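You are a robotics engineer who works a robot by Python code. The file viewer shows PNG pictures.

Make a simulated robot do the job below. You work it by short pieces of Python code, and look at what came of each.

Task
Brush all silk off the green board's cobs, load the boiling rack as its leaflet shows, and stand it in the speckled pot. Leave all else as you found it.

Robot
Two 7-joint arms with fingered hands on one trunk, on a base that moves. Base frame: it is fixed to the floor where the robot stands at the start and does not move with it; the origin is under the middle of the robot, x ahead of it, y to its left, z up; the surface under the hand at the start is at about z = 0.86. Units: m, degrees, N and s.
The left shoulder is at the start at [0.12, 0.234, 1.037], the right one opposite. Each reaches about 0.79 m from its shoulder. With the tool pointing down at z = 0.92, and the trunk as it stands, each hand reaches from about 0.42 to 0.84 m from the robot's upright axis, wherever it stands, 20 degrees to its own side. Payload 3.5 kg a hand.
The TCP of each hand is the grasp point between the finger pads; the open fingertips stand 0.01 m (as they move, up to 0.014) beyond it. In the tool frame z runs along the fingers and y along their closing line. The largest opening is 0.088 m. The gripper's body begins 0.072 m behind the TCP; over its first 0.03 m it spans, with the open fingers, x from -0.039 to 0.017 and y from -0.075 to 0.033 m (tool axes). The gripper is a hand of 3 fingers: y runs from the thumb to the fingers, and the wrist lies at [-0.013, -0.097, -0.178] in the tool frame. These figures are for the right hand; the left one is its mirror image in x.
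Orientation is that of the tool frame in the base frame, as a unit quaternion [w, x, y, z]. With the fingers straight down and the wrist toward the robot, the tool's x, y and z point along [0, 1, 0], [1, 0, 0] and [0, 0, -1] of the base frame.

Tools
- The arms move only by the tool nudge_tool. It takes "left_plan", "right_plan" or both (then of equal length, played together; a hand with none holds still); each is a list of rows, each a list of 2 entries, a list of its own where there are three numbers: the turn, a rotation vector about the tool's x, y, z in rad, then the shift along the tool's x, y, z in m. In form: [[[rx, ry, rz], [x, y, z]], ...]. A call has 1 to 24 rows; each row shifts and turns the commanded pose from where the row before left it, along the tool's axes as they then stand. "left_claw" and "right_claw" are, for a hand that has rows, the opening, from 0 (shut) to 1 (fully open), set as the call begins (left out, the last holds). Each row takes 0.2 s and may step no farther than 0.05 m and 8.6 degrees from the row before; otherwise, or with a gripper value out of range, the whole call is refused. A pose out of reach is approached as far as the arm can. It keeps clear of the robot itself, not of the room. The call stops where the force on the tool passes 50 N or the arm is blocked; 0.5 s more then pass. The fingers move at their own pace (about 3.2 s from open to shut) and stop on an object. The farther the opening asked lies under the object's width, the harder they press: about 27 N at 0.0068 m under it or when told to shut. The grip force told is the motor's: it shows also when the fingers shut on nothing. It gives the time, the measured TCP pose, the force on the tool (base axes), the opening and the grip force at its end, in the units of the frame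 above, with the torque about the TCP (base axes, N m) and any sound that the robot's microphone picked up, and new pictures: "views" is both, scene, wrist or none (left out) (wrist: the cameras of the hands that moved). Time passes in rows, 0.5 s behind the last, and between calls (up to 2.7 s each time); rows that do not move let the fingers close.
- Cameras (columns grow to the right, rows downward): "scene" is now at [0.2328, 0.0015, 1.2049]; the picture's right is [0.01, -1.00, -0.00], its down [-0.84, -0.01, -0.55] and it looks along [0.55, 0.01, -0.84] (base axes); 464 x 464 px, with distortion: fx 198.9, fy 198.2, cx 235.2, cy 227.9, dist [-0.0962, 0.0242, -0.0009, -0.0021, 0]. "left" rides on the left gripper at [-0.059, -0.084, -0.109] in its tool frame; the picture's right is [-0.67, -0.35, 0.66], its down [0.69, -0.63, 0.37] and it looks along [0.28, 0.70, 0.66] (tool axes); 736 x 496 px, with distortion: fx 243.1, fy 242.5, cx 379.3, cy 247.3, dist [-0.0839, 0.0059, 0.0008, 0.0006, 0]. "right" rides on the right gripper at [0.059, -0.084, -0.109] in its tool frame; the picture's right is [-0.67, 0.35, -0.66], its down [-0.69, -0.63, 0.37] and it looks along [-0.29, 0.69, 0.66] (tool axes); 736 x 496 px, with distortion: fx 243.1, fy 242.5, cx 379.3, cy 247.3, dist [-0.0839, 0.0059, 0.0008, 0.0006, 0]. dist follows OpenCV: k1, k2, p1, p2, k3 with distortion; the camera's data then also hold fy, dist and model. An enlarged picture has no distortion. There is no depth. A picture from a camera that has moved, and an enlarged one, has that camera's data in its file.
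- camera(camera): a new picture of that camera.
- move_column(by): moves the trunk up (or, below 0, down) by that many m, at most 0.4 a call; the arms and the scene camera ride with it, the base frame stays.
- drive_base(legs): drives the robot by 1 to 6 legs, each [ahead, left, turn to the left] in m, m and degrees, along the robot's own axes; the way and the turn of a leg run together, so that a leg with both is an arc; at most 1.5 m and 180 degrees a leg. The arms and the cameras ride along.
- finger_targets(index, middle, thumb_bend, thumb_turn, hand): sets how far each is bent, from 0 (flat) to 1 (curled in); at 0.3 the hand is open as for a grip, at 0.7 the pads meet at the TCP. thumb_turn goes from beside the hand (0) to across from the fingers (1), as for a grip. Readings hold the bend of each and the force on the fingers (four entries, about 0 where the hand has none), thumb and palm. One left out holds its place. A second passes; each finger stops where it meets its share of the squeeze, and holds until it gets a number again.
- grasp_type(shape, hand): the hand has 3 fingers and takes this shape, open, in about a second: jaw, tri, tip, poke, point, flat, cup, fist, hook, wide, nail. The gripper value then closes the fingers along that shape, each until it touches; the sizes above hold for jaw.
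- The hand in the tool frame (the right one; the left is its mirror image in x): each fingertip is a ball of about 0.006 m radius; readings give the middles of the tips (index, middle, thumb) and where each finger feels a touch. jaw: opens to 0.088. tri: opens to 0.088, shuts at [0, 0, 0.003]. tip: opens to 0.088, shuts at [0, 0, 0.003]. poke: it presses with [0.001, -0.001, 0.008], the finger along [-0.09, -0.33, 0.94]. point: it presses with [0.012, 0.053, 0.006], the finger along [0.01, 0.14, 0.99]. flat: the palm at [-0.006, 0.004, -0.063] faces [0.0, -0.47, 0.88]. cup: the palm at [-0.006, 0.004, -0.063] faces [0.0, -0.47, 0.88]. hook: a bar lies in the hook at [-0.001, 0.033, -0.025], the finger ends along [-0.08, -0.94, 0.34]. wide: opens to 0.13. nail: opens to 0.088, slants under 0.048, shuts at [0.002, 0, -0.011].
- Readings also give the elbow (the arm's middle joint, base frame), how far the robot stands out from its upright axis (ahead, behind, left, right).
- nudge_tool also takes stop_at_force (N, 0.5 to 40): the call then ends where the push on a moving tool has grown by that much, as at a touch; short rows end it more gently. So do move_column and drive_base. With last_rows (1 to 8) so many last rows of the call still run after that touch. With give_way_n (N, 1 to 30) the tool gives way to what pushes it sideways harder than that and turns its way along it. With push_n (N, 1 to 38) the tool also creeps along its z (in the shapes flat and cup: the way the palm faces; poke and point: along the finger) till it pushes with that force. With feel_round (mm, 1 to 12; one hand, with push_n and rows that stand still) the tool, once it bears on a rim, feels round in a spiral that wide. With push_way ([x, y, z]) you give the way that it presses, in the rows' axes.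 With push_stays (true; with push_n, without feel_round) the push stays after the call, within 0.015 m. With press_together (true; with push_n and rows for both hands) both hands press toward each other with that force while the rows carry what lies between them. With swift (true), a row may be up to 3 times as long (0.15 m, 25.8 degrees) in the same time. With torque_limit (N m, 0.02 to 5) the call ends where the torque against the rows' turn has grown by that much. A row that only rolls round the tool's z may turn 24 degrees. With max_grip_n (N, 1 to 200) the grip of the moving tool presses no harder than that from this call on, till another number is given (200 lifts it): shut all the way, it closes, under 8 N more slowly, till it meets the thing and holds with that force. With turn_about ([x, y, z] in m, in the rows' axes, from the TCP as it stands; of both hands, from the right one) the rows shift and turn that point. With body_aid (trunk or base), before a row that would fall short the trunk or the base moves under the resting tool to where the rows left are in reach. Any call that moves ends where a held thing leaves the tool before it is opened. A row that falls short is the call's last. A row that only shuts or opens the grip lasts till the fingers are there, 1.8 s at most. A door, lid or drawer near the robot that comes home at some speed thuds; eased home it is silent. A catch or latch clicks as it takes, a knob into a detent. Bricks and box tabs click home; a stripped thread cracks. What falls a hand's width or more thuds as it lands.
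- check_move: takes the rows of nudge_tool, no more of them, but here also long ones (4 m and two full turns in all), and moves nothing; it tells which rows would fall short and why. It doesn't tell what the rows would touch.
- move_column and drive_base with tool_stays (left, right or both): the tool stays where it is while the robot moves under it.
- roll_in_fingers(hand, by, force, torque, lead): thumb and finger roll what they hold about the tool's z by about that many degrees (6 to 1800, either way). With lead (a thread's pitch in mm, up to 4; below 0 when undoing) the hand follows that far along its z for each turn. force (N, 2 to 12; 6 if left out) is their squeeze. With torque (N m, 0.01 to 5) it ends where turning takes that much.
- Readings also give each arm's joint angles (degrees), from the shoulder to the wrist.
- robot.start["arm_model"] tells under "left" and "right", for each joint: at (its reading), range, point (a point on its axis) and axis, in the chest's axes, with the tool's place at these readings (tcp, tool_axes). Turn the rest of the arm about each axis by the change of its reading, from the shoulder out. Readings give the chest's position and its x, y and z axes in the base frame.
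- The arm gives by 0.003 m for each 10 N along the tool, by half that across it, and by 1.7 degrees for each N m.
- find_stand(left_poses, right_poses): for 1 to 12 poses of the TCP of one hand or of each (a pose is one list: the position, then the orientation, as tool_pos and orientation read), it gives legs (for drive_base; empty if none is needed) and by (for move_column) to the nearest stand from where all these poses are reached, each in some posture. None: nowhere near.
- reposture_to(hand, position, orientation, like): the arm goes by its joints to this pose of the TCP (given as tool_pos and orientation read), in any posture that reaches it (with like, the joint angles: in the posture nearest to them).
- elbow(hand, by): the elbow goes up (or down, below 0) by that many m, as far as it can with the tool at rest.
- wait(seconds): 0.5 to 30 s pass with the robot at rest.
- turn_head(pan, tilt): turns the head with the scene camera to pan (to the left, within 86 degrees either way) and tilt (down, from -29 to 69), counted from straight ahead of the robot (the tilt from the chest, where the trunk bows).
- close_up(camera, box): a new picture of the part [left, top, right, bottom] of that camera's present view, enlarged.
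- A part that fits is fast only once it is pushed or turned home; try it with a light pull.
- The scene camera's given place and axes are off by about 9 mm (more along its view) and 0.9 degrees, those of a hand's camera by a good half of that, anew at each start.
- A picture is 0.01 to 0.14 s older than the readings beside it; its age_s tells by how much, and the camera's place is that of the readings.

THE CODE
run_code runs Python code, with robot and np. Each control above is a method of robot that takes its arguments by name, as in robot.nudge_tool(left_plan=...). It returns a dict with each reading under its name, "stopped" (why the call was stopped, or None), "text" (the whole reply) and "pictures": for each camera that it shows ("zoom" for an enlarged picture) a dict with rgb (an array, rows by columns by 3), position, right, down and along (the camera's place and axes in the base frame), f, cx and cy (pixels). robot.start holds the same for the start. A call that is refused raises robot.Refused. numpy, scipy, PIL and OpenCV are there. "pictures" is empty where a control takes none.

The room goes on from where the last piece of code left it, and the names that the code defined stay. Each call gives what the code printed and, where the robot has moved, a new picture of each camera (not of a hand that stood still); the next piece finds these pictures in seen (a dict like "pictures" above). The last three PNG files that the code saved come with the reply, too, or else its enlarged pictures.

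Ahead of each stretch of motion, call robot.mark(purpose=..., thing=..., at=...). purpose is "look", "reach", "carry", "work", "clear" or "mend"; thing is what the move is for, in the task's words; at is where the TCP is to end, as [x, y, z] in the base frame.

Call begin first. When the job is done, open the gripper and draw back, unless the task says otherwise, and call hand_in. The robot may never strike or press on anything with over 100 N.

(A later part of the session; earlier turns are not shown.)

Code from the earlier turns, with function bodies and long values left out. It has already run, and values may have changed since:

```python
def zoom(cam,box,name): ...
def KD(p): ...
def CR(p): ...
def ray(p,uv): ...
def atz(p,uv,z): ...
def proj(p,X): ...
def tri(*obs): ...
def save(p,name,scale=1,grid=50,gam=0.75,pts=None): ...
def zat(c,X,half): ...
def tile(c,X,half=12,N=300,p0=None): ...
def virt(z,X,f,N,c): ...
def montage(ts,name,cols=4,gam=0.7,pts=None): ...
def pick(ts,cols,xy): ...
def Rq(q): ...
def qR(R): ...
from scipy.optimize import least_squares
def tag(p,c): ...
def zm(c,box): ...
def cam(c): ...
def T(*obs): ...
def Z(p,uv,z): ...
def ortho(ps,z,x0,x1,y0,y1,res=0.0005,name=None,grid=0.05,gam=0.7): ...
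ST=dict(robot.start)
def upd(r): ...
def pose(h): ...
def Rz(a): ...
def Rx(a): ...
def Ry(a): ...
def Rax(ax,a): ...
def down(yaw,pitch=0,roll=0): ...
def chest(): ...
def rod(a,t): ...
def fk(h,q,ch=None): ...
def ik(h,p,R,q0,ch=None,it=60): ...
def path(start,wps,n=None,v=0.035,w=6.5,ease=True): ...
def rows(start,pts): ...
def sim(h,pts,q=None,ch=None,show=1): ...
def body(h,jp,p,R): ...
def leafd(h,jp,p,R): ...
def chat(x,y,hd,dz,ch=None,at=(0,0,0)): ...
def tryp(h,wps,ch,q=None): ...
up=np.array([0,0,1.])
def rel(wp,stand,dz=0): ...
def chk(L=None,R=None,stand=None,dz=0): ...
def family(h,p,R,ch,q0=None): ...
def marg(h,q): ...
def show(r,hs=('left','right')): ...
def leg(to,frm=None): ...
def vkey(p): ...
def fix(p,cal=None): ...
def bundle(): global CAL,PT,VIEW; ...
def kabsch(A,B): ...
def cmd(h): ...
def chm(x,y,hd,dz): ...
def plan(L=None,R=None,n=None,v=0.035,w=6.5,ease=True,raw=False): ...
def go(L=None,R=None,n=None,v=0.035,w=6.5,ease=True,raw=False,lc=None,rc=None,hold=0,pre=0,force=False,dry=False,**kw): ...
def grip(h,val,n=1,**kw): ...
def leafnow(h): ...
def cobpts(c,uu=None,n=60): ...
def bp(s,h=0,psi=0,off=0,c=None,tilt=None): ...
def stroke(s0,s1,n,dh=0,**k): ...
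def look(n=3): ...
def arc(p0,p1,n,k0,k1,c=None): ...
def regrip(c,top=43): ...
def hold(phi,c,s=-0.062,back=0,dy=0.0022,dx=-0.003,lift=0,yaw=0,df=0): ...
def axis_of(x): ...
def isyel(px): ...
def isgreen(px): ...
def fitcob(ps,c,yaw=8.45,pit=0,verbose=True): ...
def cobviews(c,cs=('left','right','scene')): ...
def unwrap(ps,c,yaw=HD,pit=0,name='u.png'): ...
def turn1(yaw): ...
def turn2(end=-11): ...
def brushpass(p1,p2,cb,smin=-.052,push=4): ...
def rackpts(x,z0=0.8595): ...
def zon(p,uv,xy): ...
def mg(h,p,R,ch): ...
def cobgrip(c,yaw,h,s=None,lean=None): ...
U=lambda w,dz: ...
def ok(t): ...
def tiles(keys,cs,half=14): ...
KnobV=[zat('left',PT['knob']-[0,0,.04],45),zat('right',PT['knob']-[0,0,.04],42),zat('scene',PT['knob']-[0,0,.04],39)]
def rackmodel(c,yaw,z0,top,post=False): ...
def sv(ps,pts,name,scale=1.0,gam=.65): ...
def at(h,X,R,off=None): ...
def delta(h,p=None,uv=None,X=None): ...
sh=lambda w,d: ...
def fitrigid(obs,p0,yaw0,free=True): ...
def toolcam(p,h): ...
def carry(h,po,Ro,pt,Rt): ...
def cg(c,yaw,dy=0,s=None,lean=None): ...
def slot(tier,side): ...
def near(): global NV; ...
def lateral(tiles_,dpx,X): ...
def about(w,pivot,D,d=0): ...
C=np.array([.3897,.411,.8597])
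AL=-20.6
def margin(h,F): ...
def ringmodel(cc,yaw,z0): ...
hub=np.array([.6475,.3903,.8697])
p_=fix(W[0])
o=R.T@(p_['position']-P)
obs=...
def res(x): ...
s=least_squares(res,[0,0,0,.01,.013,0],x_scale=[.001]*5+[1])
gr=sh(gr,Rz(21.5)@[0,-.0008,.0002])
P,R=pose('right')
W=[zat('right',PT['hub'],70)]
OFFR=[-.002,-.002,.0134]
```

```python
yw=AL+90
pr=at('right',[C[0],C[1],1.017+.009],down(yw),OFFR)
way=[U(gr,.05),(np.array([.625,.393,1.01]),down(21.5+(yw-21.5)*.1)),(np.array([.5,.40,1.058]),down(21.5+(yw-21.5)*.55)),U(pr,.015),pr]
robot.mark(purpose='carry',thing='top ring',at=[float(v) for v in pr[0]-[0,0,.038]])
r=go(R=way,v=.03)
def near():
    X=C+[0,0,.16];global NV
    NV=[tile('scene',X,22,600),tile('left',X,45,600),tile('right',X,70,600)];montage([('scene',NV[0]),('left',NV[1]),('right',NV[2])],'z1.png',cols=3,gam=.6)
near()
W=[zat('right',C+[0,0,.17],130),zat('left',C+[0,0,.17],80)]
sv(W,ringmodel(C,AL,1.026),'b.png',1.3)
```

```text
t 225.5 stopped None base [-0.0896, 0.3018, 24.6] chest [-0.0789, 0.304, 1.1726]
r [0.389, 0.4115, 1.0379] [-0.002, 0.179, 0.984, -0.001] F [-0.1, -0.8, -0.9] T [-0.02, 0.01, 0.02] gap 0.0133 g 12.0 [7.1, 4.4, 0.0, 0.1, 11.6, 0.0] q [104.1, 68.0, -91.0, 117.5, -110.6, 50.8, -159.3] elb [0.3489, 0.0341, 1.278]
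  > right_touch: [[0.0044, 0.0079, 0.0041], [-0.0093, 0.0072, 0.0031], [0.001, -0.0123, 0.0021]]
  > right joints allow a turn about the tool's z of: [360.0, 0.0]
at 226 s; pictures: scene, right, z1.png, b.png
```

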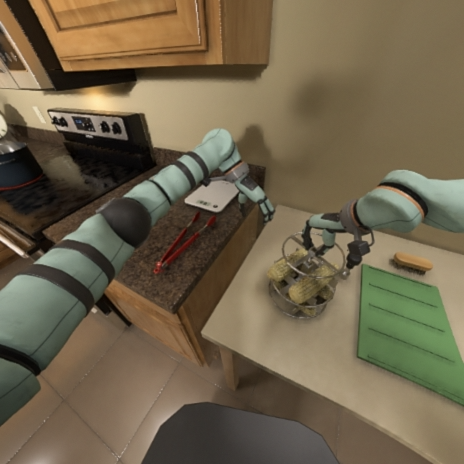

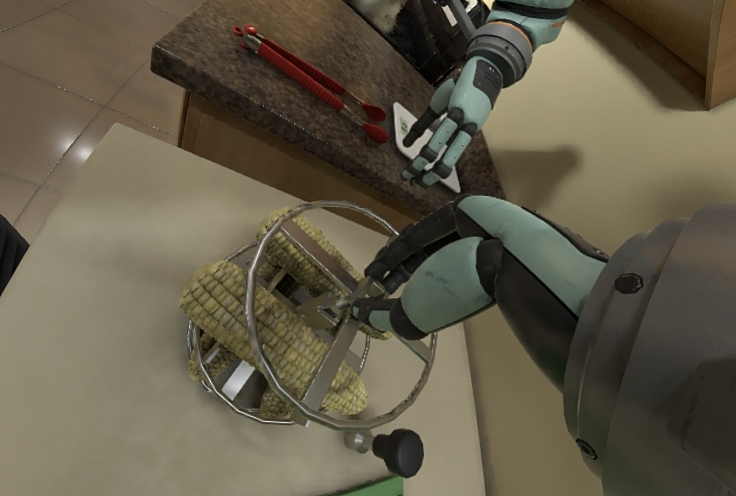

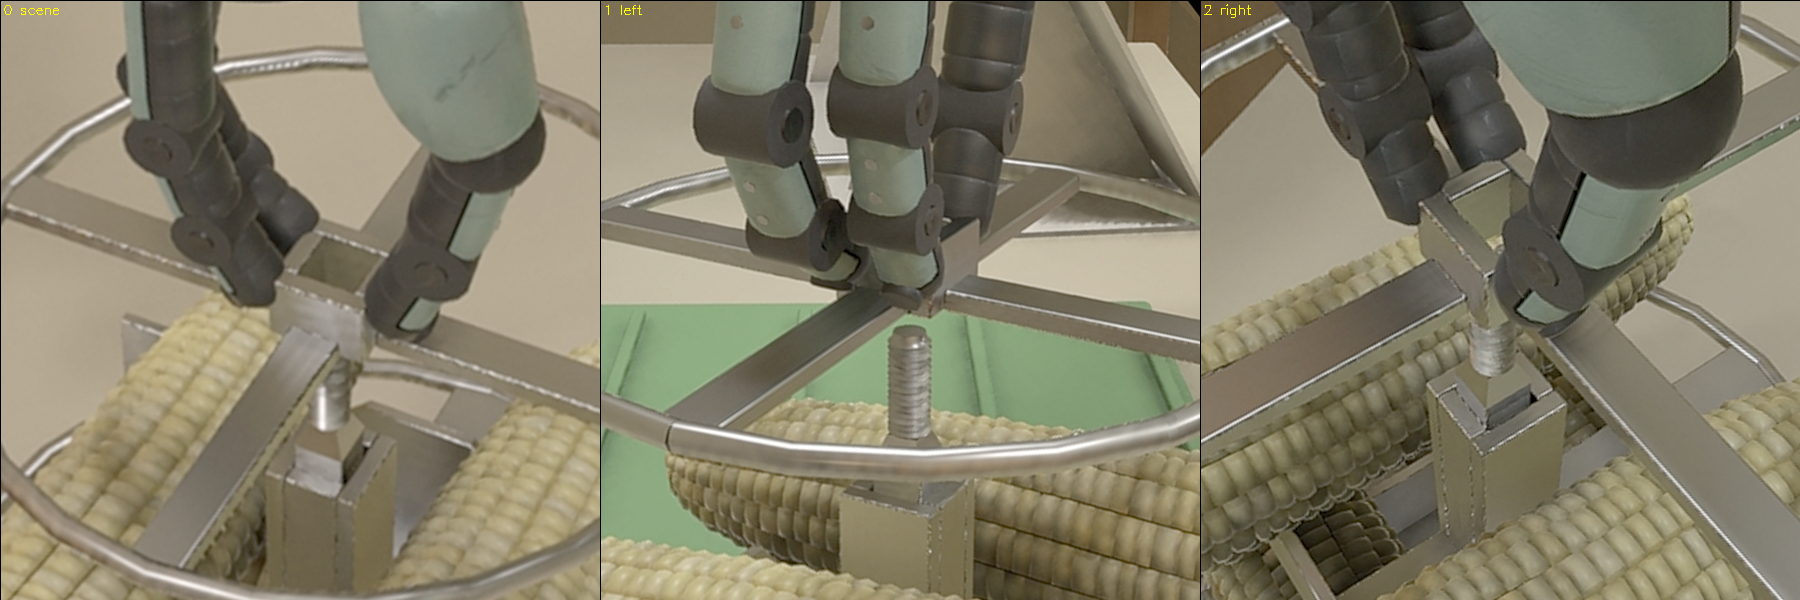

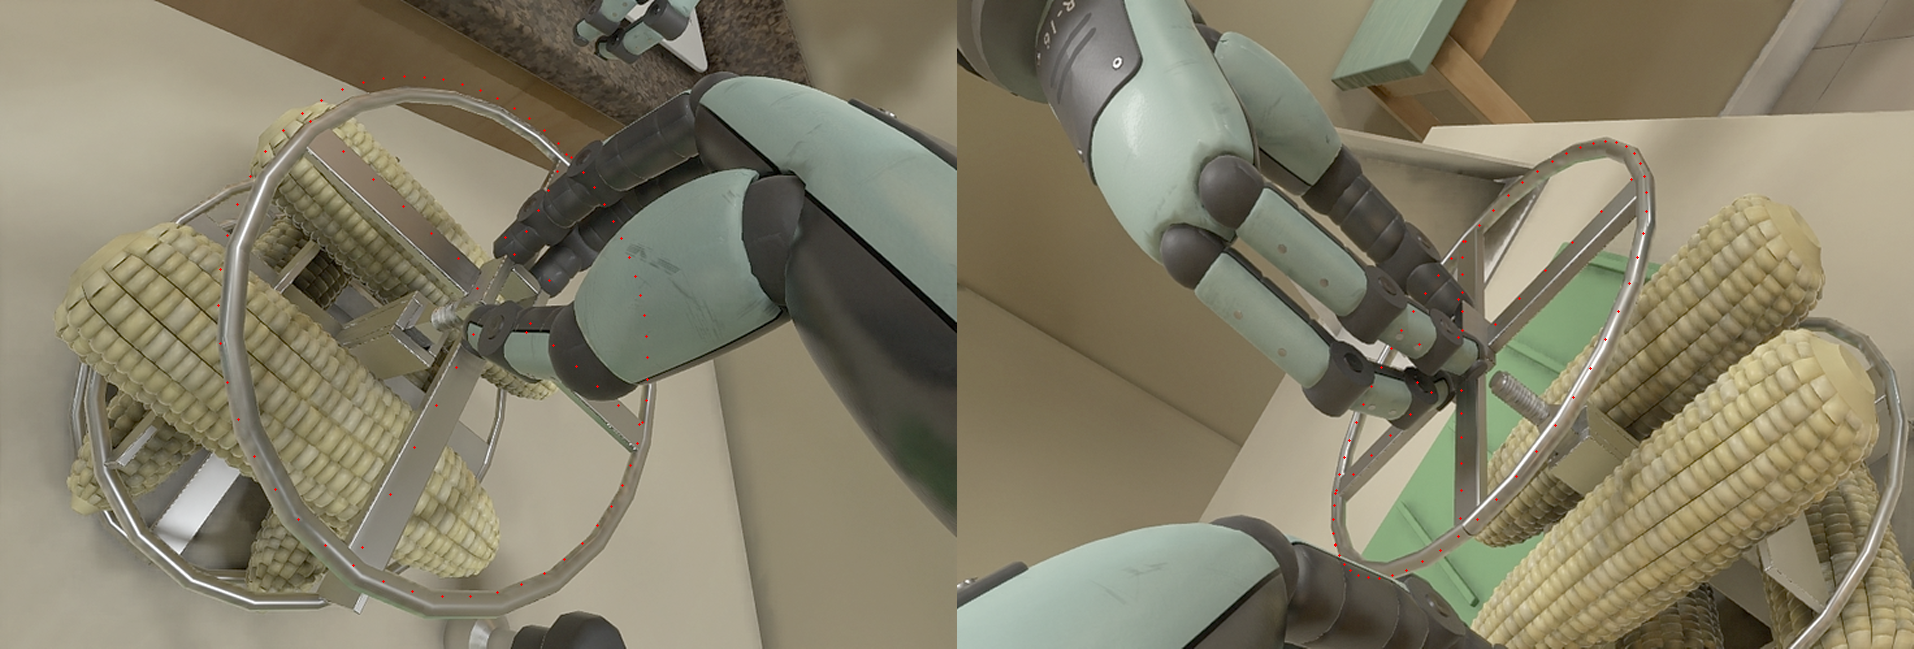

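```python
p1=about(pr,C,Rz(-1.5))
r=go(R=[U(p1,-z) for z in (.005,.01,.015,.02,.025,.029,.032,.034,.036,.0375,.039)],raw=True,stop_at_force=2.5)
near()
W=[zat('right',C+[0,0,.14],130),zat('left',C+[0,0,.14],80)]
sv(W,ringmodel(C,AL,.9877),'b.png',1.3)
```

```text
t 228.0 stopped None base [-0.0896, 0.3018, 24.6] chest [-0.0791, 0.304, 1.1726]
r [0.389, 0.4156, 1.0008] [0.001, 0.189, 0.982, 0.002] F [-0.9, 0.2, 0.3] T [0.02, -0.01, 0.01] gap 0.0133 g 12.1 [7.2, 4.4, 0.0, 0.1, 12.4, 0.0] q [99.9, 66.0, -92.5, 118.1, -119.4, 48.4, -151.8] elb [0.3541, 0.0445, 1.2607]
  > right_touch: [[0.0053, 0.0071, 0.004], [-0.0098, 0.0073, 0.0031], [-0.0005, -0.0116, 0.0029]]
  > right joints allow a turn about the tool's z of: [360.0, -10.0]
at 228 s; pictures: scene, right, z1.png, b.png
```

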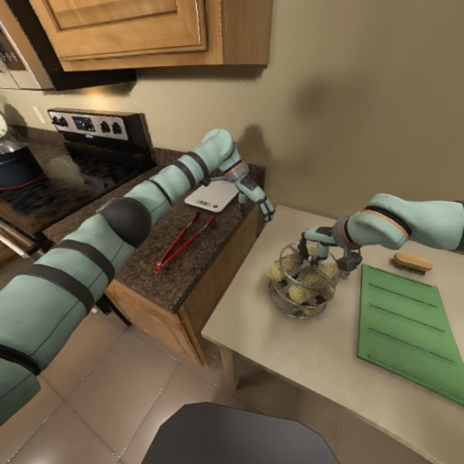

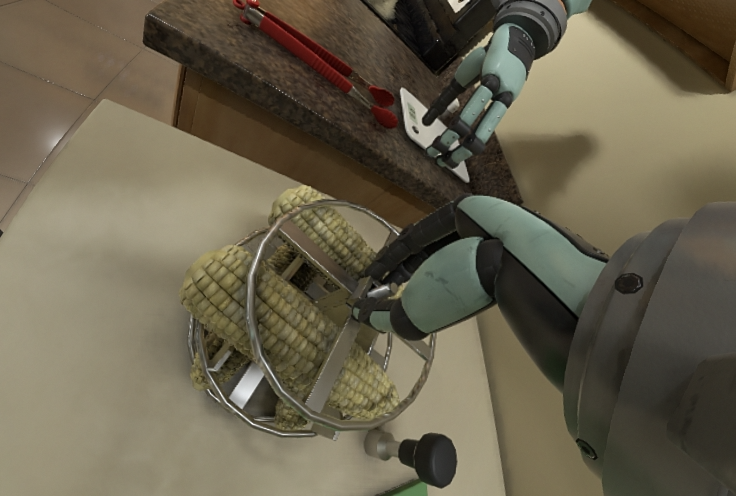

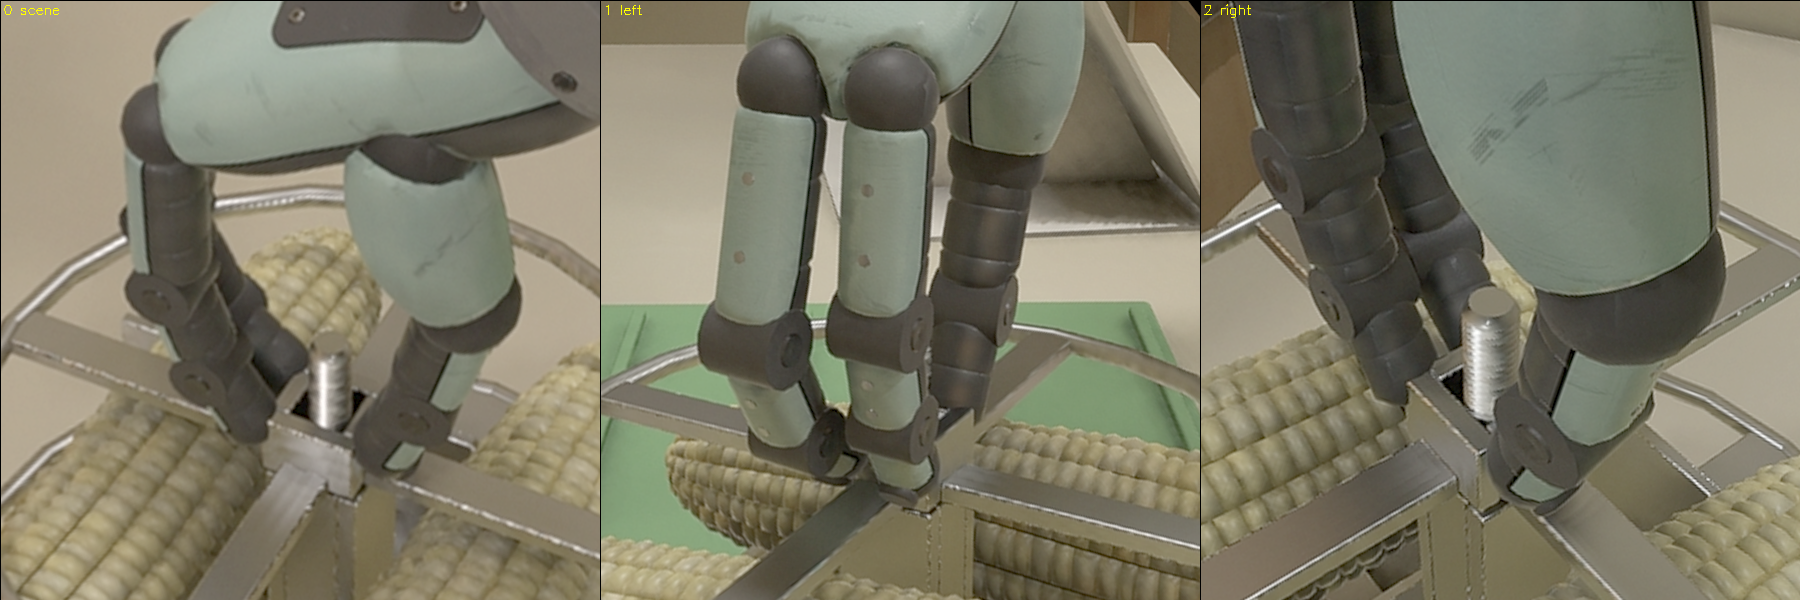

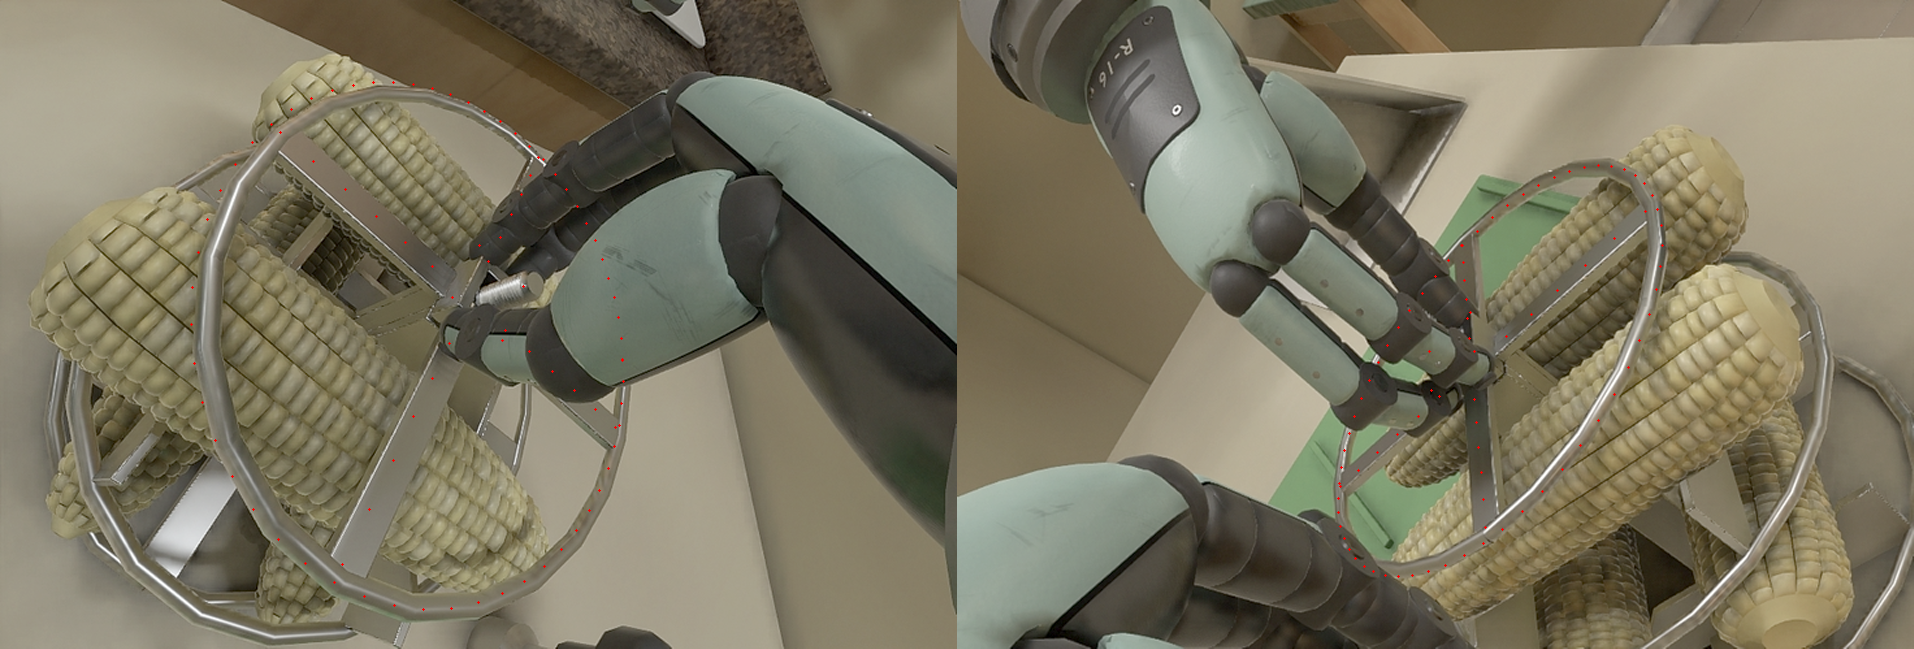

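```python
KP=[(0,.0145),(-.004,.018),(-.017,.018),(-.025,.011),(-.043,.0098),(-.066,.0065),(-.073,.012),(-.096,.012)]
def knobpts(top,ax=up,n=24):
    e1=np.cross(ax,[0,1,0]);e1/=np.linalg.norm(e1);e2=np.cross(ax,e1)
    return np.array([top]+[top+s*ax+r_*(np.cos(t)*e1+np.sin(t)*e2) for s,r_ in KP for t in np.linspace(0,2*np.pi,n,endpoint=False)])
K=PT['knob']
KT=[tile('right',K-[0,0,.045],55,700),tile('scene',K-[0,0,.045],18,700)]
sv(KT,knobpts(K),'a.png',1.0)
sv(KnobV,knobpts(K),'b.png',1.2)
```

```text
at 228 s; pictures: a.png
```

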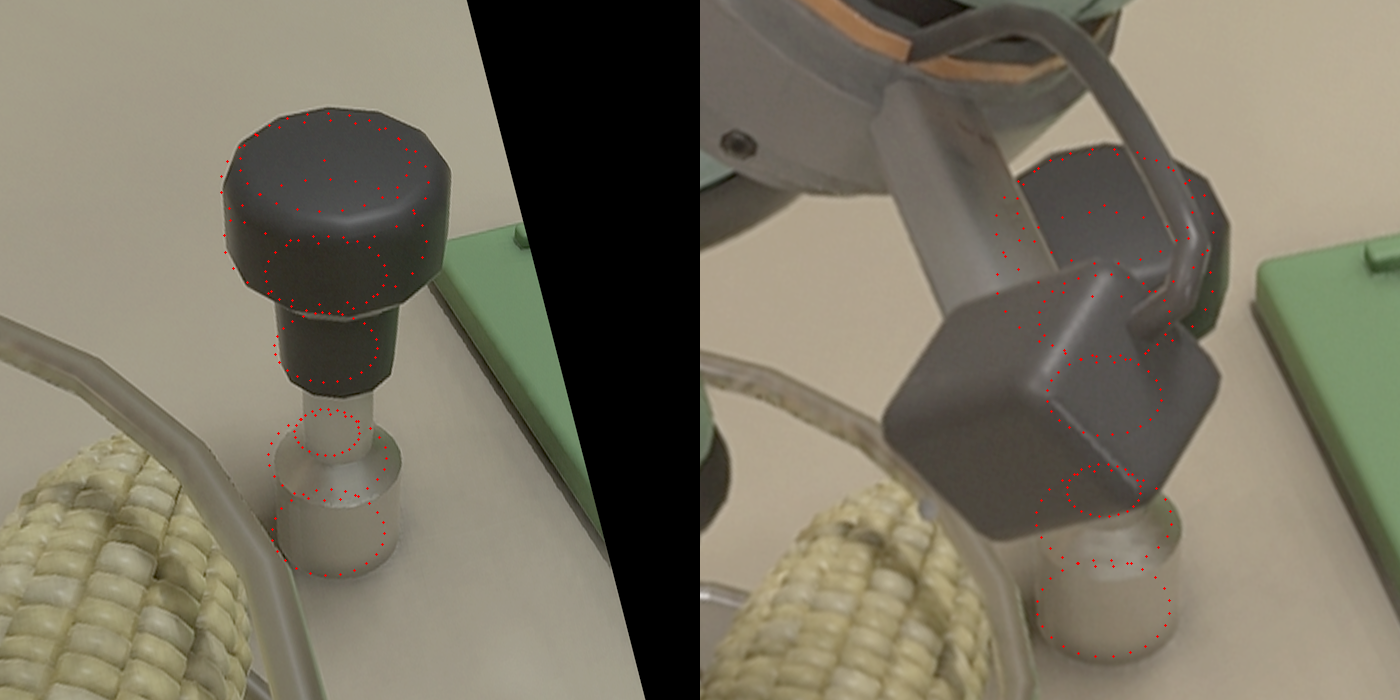

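```python
K=np.array([.517,.3095,.957]);KP=[(0,.015),(-.004,.019),(-.018,.019),(-.025,.0115),(-.046,.0105),(-.066,.007),(-.073,.013),(-.097,.013)]
OFFK=[-.002,-.002,-.0095]  # knob top centre in the tool
gk=at('right',K,down(50),OFFK)
p0=cmd('right')
way=[U(p0,.025),sh(p0,[.02,-.015,.055]),(np.array([.495,.33,1.04]),down(55)),U(gk,.05),U(gk,.02)]
print(chk(R=way+[gk]))
for y0 in (60,50,40):
    pk_=at('right',[C[0],C[1],1.017+.097+.006],down(y0),OFFK)
    print(y0,chk(R=[U(gk,.05),U(pk_,.0)]+[at('right',[C[0],C[1],1.017+.097-.005],down(y0-d),OFFK) for d in range(0,361,20)]))
pts=[at('right',[C[0],C[1],1.017+.097-.005],down(50-d),OFFK) for d in range(0,361,10)]
_=sim('right',pts,show=3)
```

```text
every row is in reach
60 every row is in reach
50 right hand would fall short: row 21 (row 21: joint 5, 7 at its end (1 is at the shoulder); short by 0.001 m and 4.0 degrees; another posture of the arm reaches the last pose; with body_aid the robot looks for a place from which the rows are in reach)
40 right hand would fall short: row 21 (row 21: joint 5, 7 at its end (1 is at the shoulder); short by 0.002 m and 14.0 degrees; another posture of the arm reaches the last pose; with body_aid the robot looks for a place from which the rows are in reach)
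0 [0.389 0.414 1.1  ] [ 113.   67.  -89.  119. -118.   67. -141.] 0.0 elb [0.337 0.043 1.314] leaf 0.197
3 [0.391 0.414 1.1  ] [ 120.   59.  -94.  118. -129.   88. -113.] 0.0 elb [0.334 0.088 1.337] leaf 0.24
6 [0.392 0.413 1.1  ] [ 124.   49.  -98.  110. -130.  108.  -96.] 0.0 elb [0.325 0.142 1.353] leaf 0.287
9 [0.393 0.411 1.1  ] [ 126.   40. -101.   97. -125.  124.  -84.] 0.0 elb [0.315 0.19  1.354] leaf 0.317
12 [0.392 0.41  1.1  ] [ 126.   33. -105.   82. -120.  138.  -75.] 0.0 elb [0.309 0.223 1.344] leaf 0.332
15 [0.391 0.409 1.1  ] [ 123.   29. -108.   68. -115.  150.  -65.] 0.0 elb [0.311 0.241 1.327] leaf 0.334
18 [0.39  0.408 1.1  ] [ 118.   31. -103.   59. -112.  159.  -47.] 0.0001 elb [0.326 0.234 1.303] leaf 0.319
21 [0.389 0.408 1.1  ] [ 106.   36.  -82.   59. -111.  154.   -8.] 0.0 elb [0.354 0.197 1.259] leaf 0.271
24 [0.387 0.409 1.1  ] [  90.   41.  -54.   69. -111.  140.   39.] 0.0 elb [0.371 0.155 1.199] leaf 0.209
27 [0.387 0.411 1.1  ] [  77.   42.  -35.   83. -115.  126.   81.] 0.0 elb [0.371 0.122 1.146] leaf 0.168
30 [0.387 0.412 1.1  ] [  69.   42.  -24.   97. -126.  116.  117.] 0.0001 elb [0.365 0.1   1.109] leaf 0.148
33 [0.388 0.413 1.1  ] [  65.   42.  -22.  110. -144.  116.  150.] 0.0 elb [0.361 0.091 1.096] leaf 0.14
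36 [0.389 0.414 1.1  ] [  68.   43.  -25.  113. -162.  127.  170.] 0.0272 elb [0.364 0.096 1.108] leaf 0.144
at 228 s; pictures: scene
```

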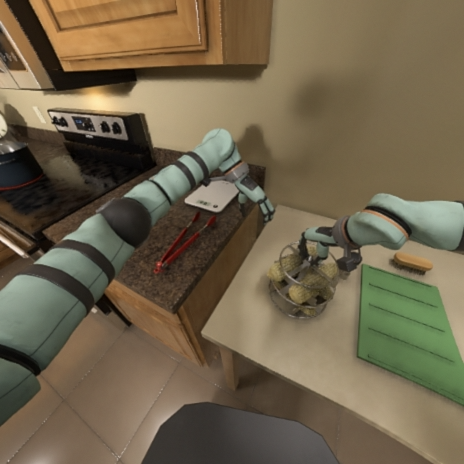

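```python
robot.mark(purpose='clear',thing='top ring',at=[float(v) for v in way[1][0]])
r=go(R=[U(p0,.002),U(p0,.012),U(p0,.03)],raw=True,rc=.45,pre=2)
robot.mark(purpose='reach',thing='knob',at=[float(v) for v in gk[0]])
r=go(R=[sh(p0,[.025,-.02,.05]),(np.array([.497,.328,1.035]),down(55)),U(gk,.05),U(gk,.025)],rc=.65)
W=[zat('right',K-[0,0,.02],110),zat('scene',K-[0,0,.02],25)]
sv(W,knobpts(K),'a.png',1.3)
W2=[zat('left',C+[0,0,.12],100),zat('scene',C+[0,0,.1],40)]
sv(W2,ringmodel(C,AL,.9877),'b.png',1.3)
```

```text
t 230.7 stopped None base [-0.0896, 0.3018, 24.6] chest [-0.0792, 0.304, 1.1726]
r [0.3883, 0.4151, 1.0279] [0.001, 0.189, 0.982, 0.002] F [0.1, -0.4, 0.0] T [0.0, 0.06, 0.03] gap 0.0371 g 0.1 [0.0, 0.0, 0.0, 0.0, 0.0, 0.1] q [103.0, 67.5, -91.2, 118.3, -114.5, 50.7, -155.3] elb [0.3499, 0.0376, 1.2758]
  > right joints allow a turn about the tool's z of: [360.0, -10.0]
t 232.7 stopped None base [-0.0896, 0.3018, 24.6] chest [-0.0787, 0.3057, 1.1746]
r [0.517, 0.3106, 0.9719] [0.0, 0.341, 0.94, 0.002] F [-1.1, -0.3, 0.1] T [-0.01, 0.0, 0.01] gap 0.0581 g 0.1 [0.0, 0.0, 0.0, 0.0, 0.0, 0.0] q [92.4, 76.5, -95.0, 104.2, -112.1, 41.8, -159.4] elb [0.3387, -0.0183, 1.2441]
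  > right joints allow a turn about the tool's z of: [360.0, 0.0]
at 233 s; pictures: scene, right, a.png, b.png
```

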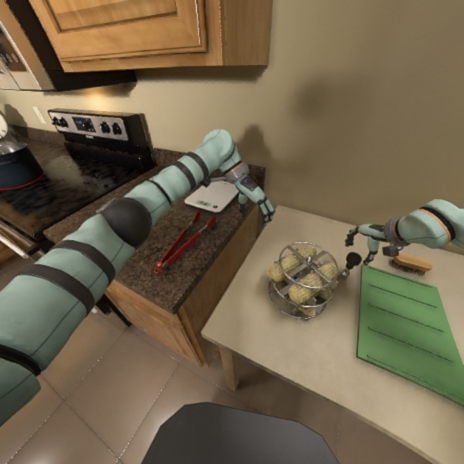

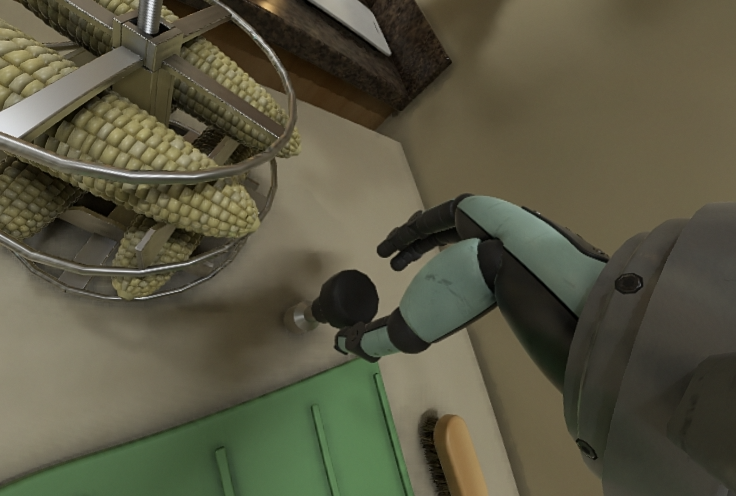

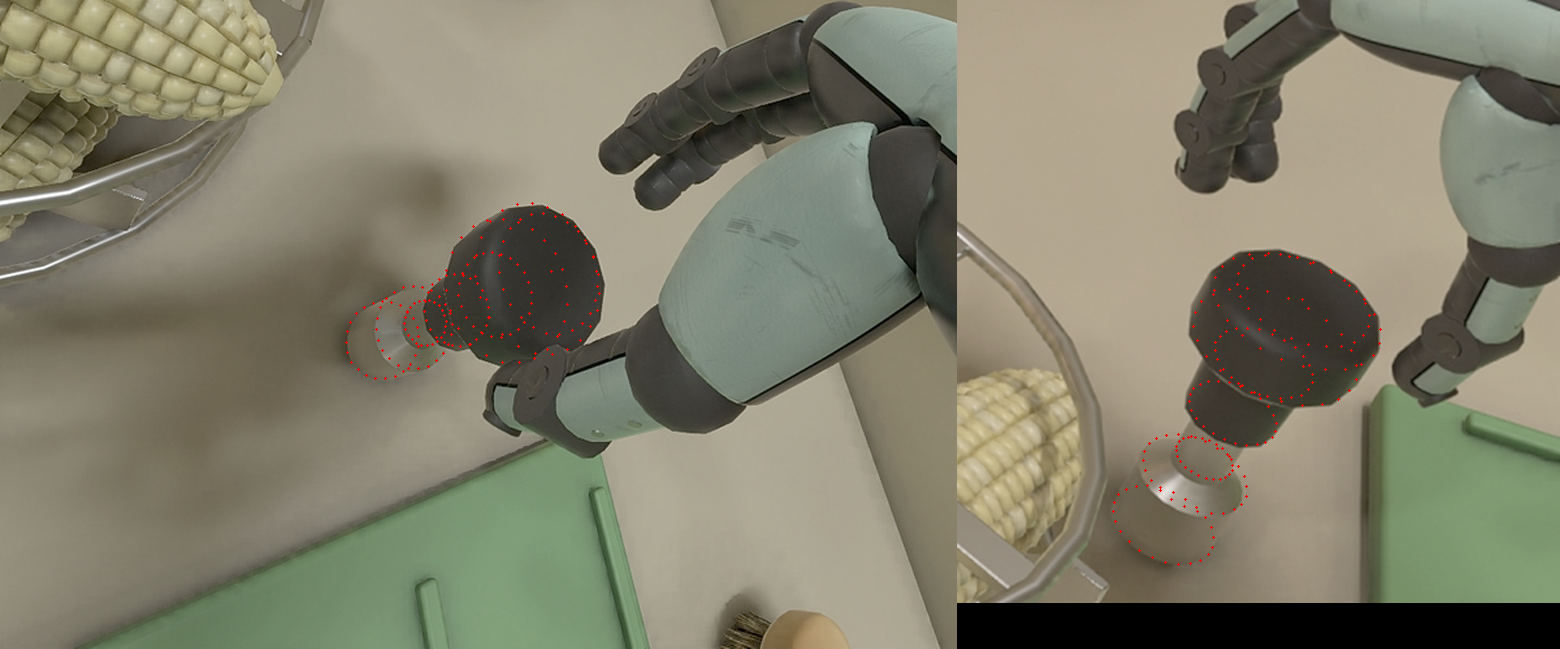

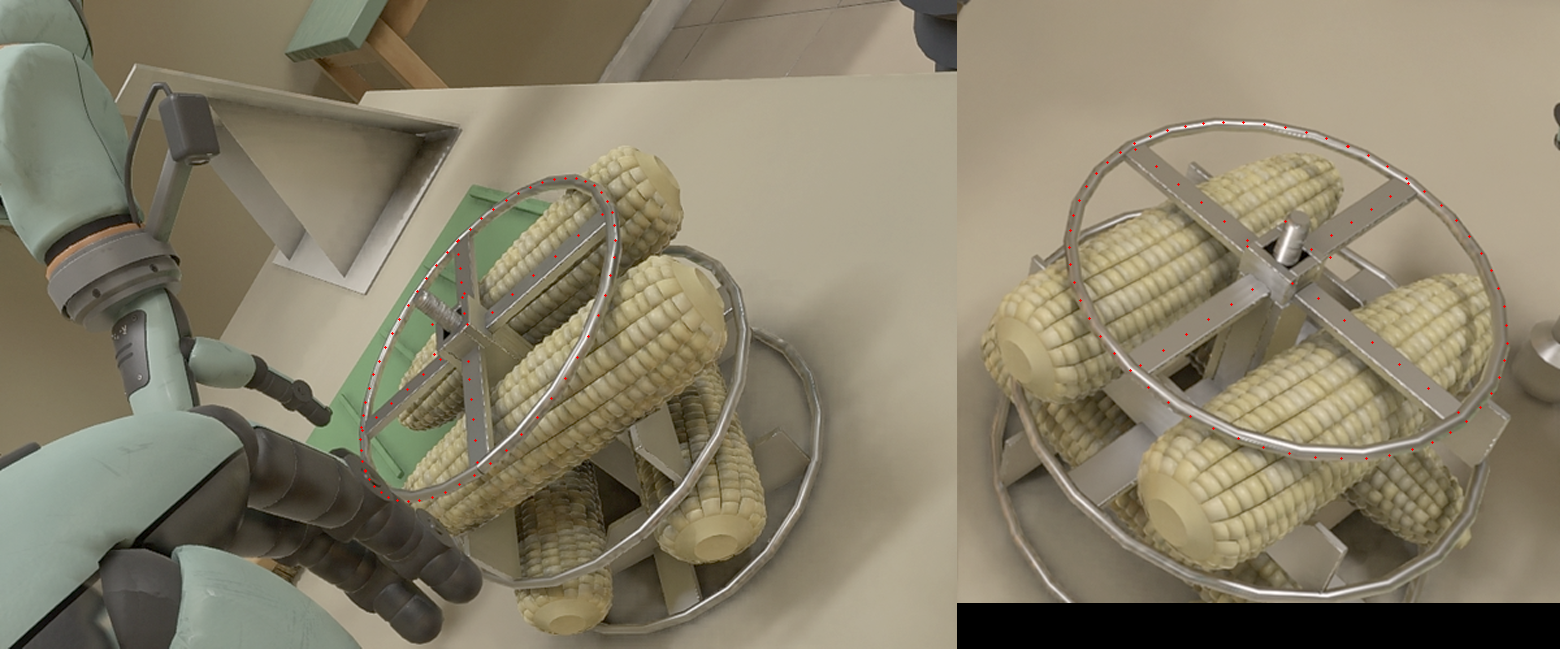

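```python
OFFK=[-.0015,-.0005,-.0095]
gk=at('right',K,down(50),OFFK)
r=go(R=[gk],n=3)
r=grip('right',0,2,max_grip_n=12)
print(ST['right_fingertips'])
W=[zat('right',K-[0,0,.02],110),zat('scene',K-[0,0,.02],25)]
sv(W,knobpts(K),'a.png',1.3)
```

```text
t 233.6 stopped None base [-0.0896, 0.3018, 24.6] chest [-0.0784, 0.3057, 1.1746]
r [0.5175, 0.3104, 0.9475] [-0.001, 0.342, 0.94, 0.001] F [-0.1, 0.0, -0.1] T [0.03, -0.02, 0.0] gap 0.0581 g 0.1 [0.1, 0.0, 0.0, 0.1, 0.0, 0.1] q [89.5, 75.1, -95.3, 103.5, -115.2, 39.3, -156.5] elb [0.3424, -0.0145, 1.2305]
  > right joints allow a turn about the tool's z of: [360.0, 0.0]
t 235.9 stopped None base [-0.0896, 0.3018, 24.6] chest [-0.0785, 0.3057, 1.1746]
r [0.5174, 0.3104, 0.9477] [0.0, 0.342, 0.94, 0.002] F [0.2, -0.5, 0.0] T [-0.04, -0.01, 0.0] gap 0.0308 g 10.1 [5.3, 3.8, 0.1, 0.0, 9.2, 0.0] q [89.5, 75.1, -95.3, 103.5, -115.2, 39.3, -156.6] elb [0.3424, -0.0145, 1.2305]
  > left_mean force: [-0.16, 0.02, 0.07]
  > right_mean force: [0.06, 0.05, 0.2]
  > right_touch: [[0.0043, 0.0171, 0.0037], [-0.0077, 0.0147, 0.0033], [-0.0003, -0.0215, 0.0031]]
  > right joints allow a turn about the tool's z of: [360.0, 0.0]
[[0.0051, 0.0197, 0.0028], [-0.0082, 0.0191, 0.0031], [0.0005, -0.0256, 0.0032]]
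at 236 s; pictures: scene, right, a.png
```

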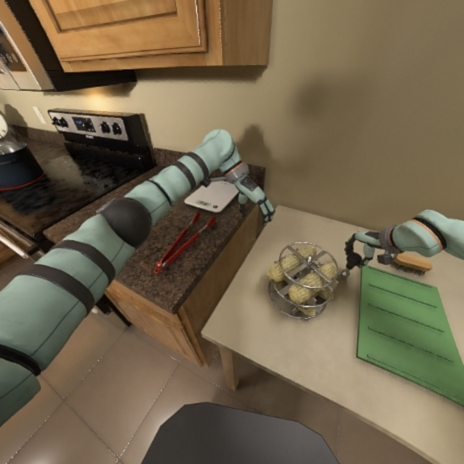

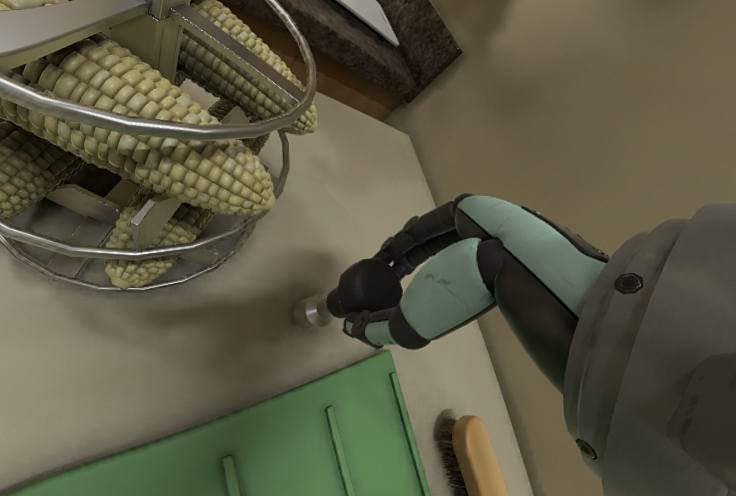

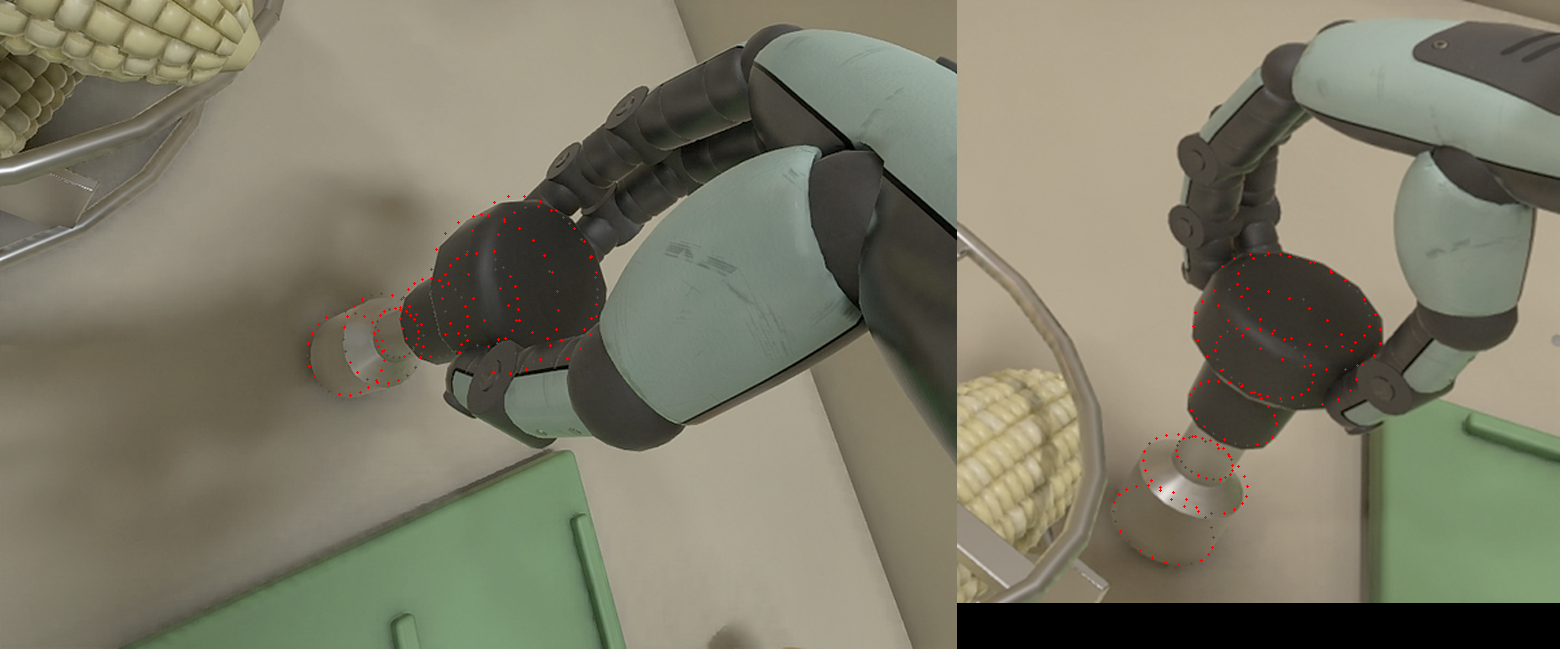

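```python
OFFS=[-.0015,-.0015,.0875]  # socket mouth in the tool
pk_=at('right',[C[0],C[1]+.0004,1.0175+.006],down(55),OFFS)
robot.mark(purpose='carry',thing='knob',at=[float(v) for v in pk_[0]])
way=[(gk[0]+[0,0,.07],down(46)),(gk[0]+[-.01,.008,.155],down(44)),(np.array([.43,.38,1.125]),down(50)),pk_]
r=go(R=way,v=.03)
near()
W=[zat('right',C+[0,0,.21],110),zat('left',C+[0,0,.21],70),zat('scene',C+[0,0,.21],28)]
sv(W,knobpts(np.r_[C[:2],1.0235+.097]),'b.png',1.0)
```

```text
t 238.7 stopped None base [-0.0896, 0.3018, 24.6] chest [-0.0782, 0.3055, 1.1736]
r [0.3881, 0.413, 1.1103] [-0.001, 0.301, 0.954, 0.001] F [0.1, -0.2, -0.5] T [0.02, -0.01, -0.01] gap 0.0295 g 12.6 [6.7, 5.0, 0.0, 0.1, 11.4, 0.1] q [114.6, 69.0, -89.6, 118.4, -112.4, 63.9, -146.8] elb [0.3341, 0.0389, 1.32]
  > right_touch: [[0.0041, 0.0177, 0.004], [-0.0085, 0.015, 0.0041], [0.0006, -0.0214, 0.003]]
  > right joints allow a turn about the tool's z of: [360.0, -10.0]
at 239 s; pictures: scene, right, z1.png, b.png
```

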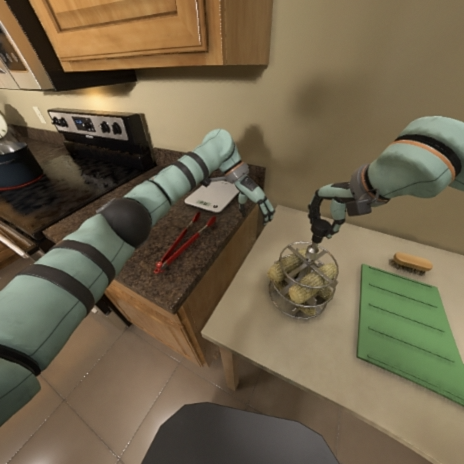

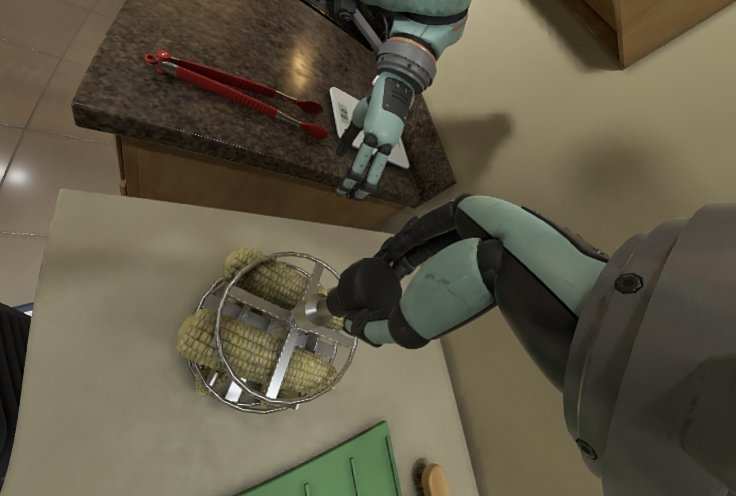

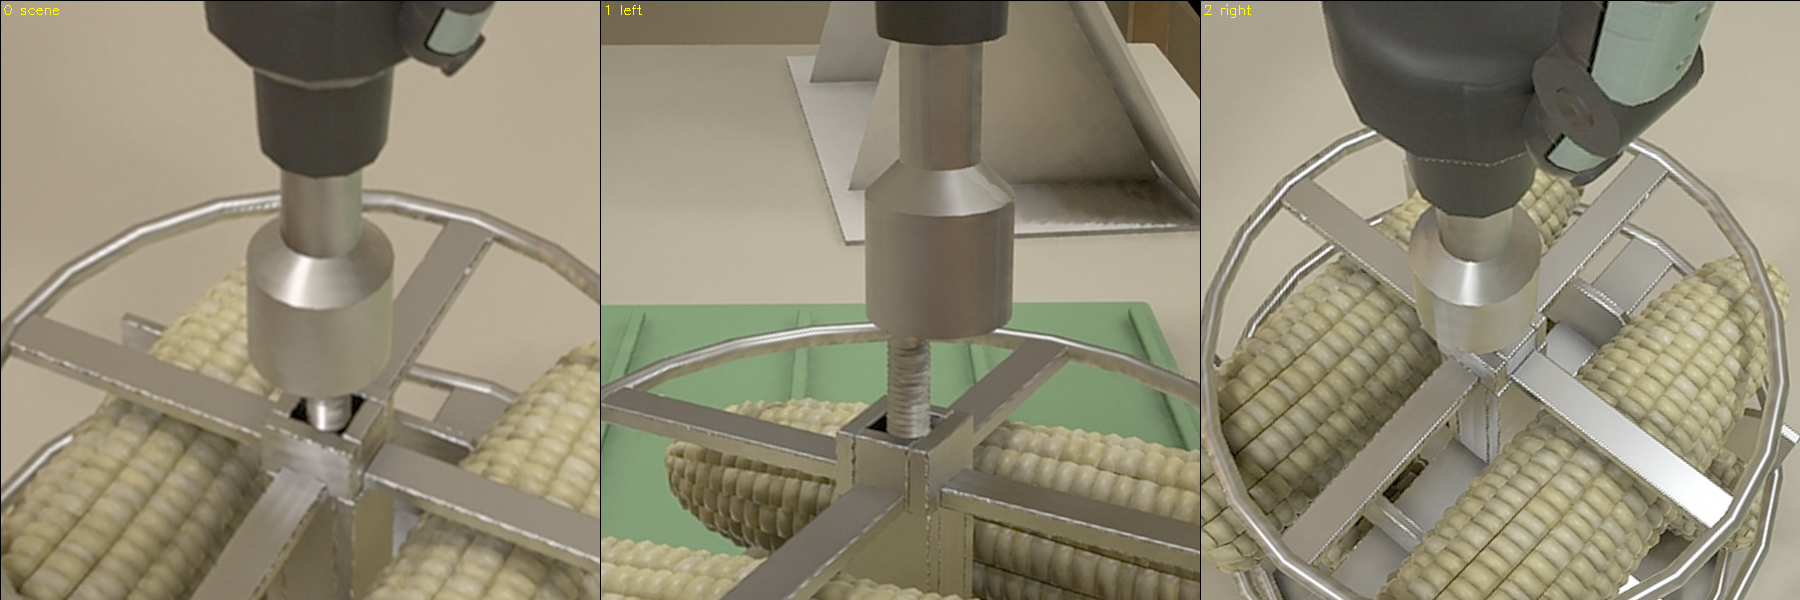

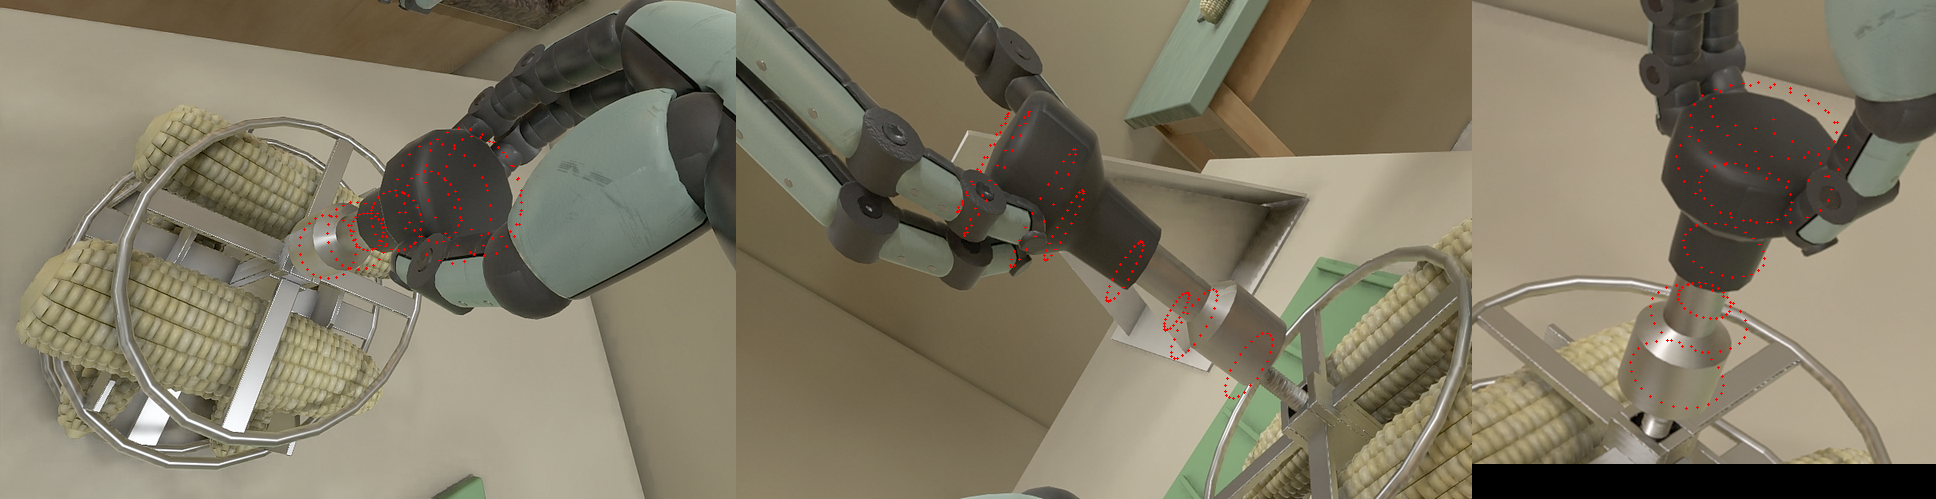

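```python
d=lateral(NV[:2],[10,-30],C+[0,0,.16]);print(d)
pk_=sh(pk_,d+[0,0,-.003])
r=go(R=[pk_],n=2)
near()
```

```text
cond 1.0 [ 0.0018 -0.0054]
[ 0.0056 -0.0013  0.    ]
t 239.6 stopped None base [-0.0896, 0.3018, 24.6] chest [-0.0781, 0.3054, 1.1736]
r [0.3949, 0.411, 1.1082] [-0.001, 0.301, 0.954, 0.001] F [0.3, -0.2, -1.0] T [0.0, 0.0, 0.0] gap 0.0295 g 11.9 [6.4, 5.6, 0.1, 0.0, 11.6, 0.0] q [113.9, 69.0, -89.7, 117.2, -112.0, 63.2, -148.0] elb [0.3337, 0.0372, 1.3191]
  > right_touch: [[0.0043, 0.0172, 0.0042], [-0.0083, 0.016, 0.0044], [-0.0008, -0.021, 0.0031]]
  > right joints allow a turn about the tool's z of: [360.0, -10.0]
at 240 s; pictures: scene, right, z1.png
```

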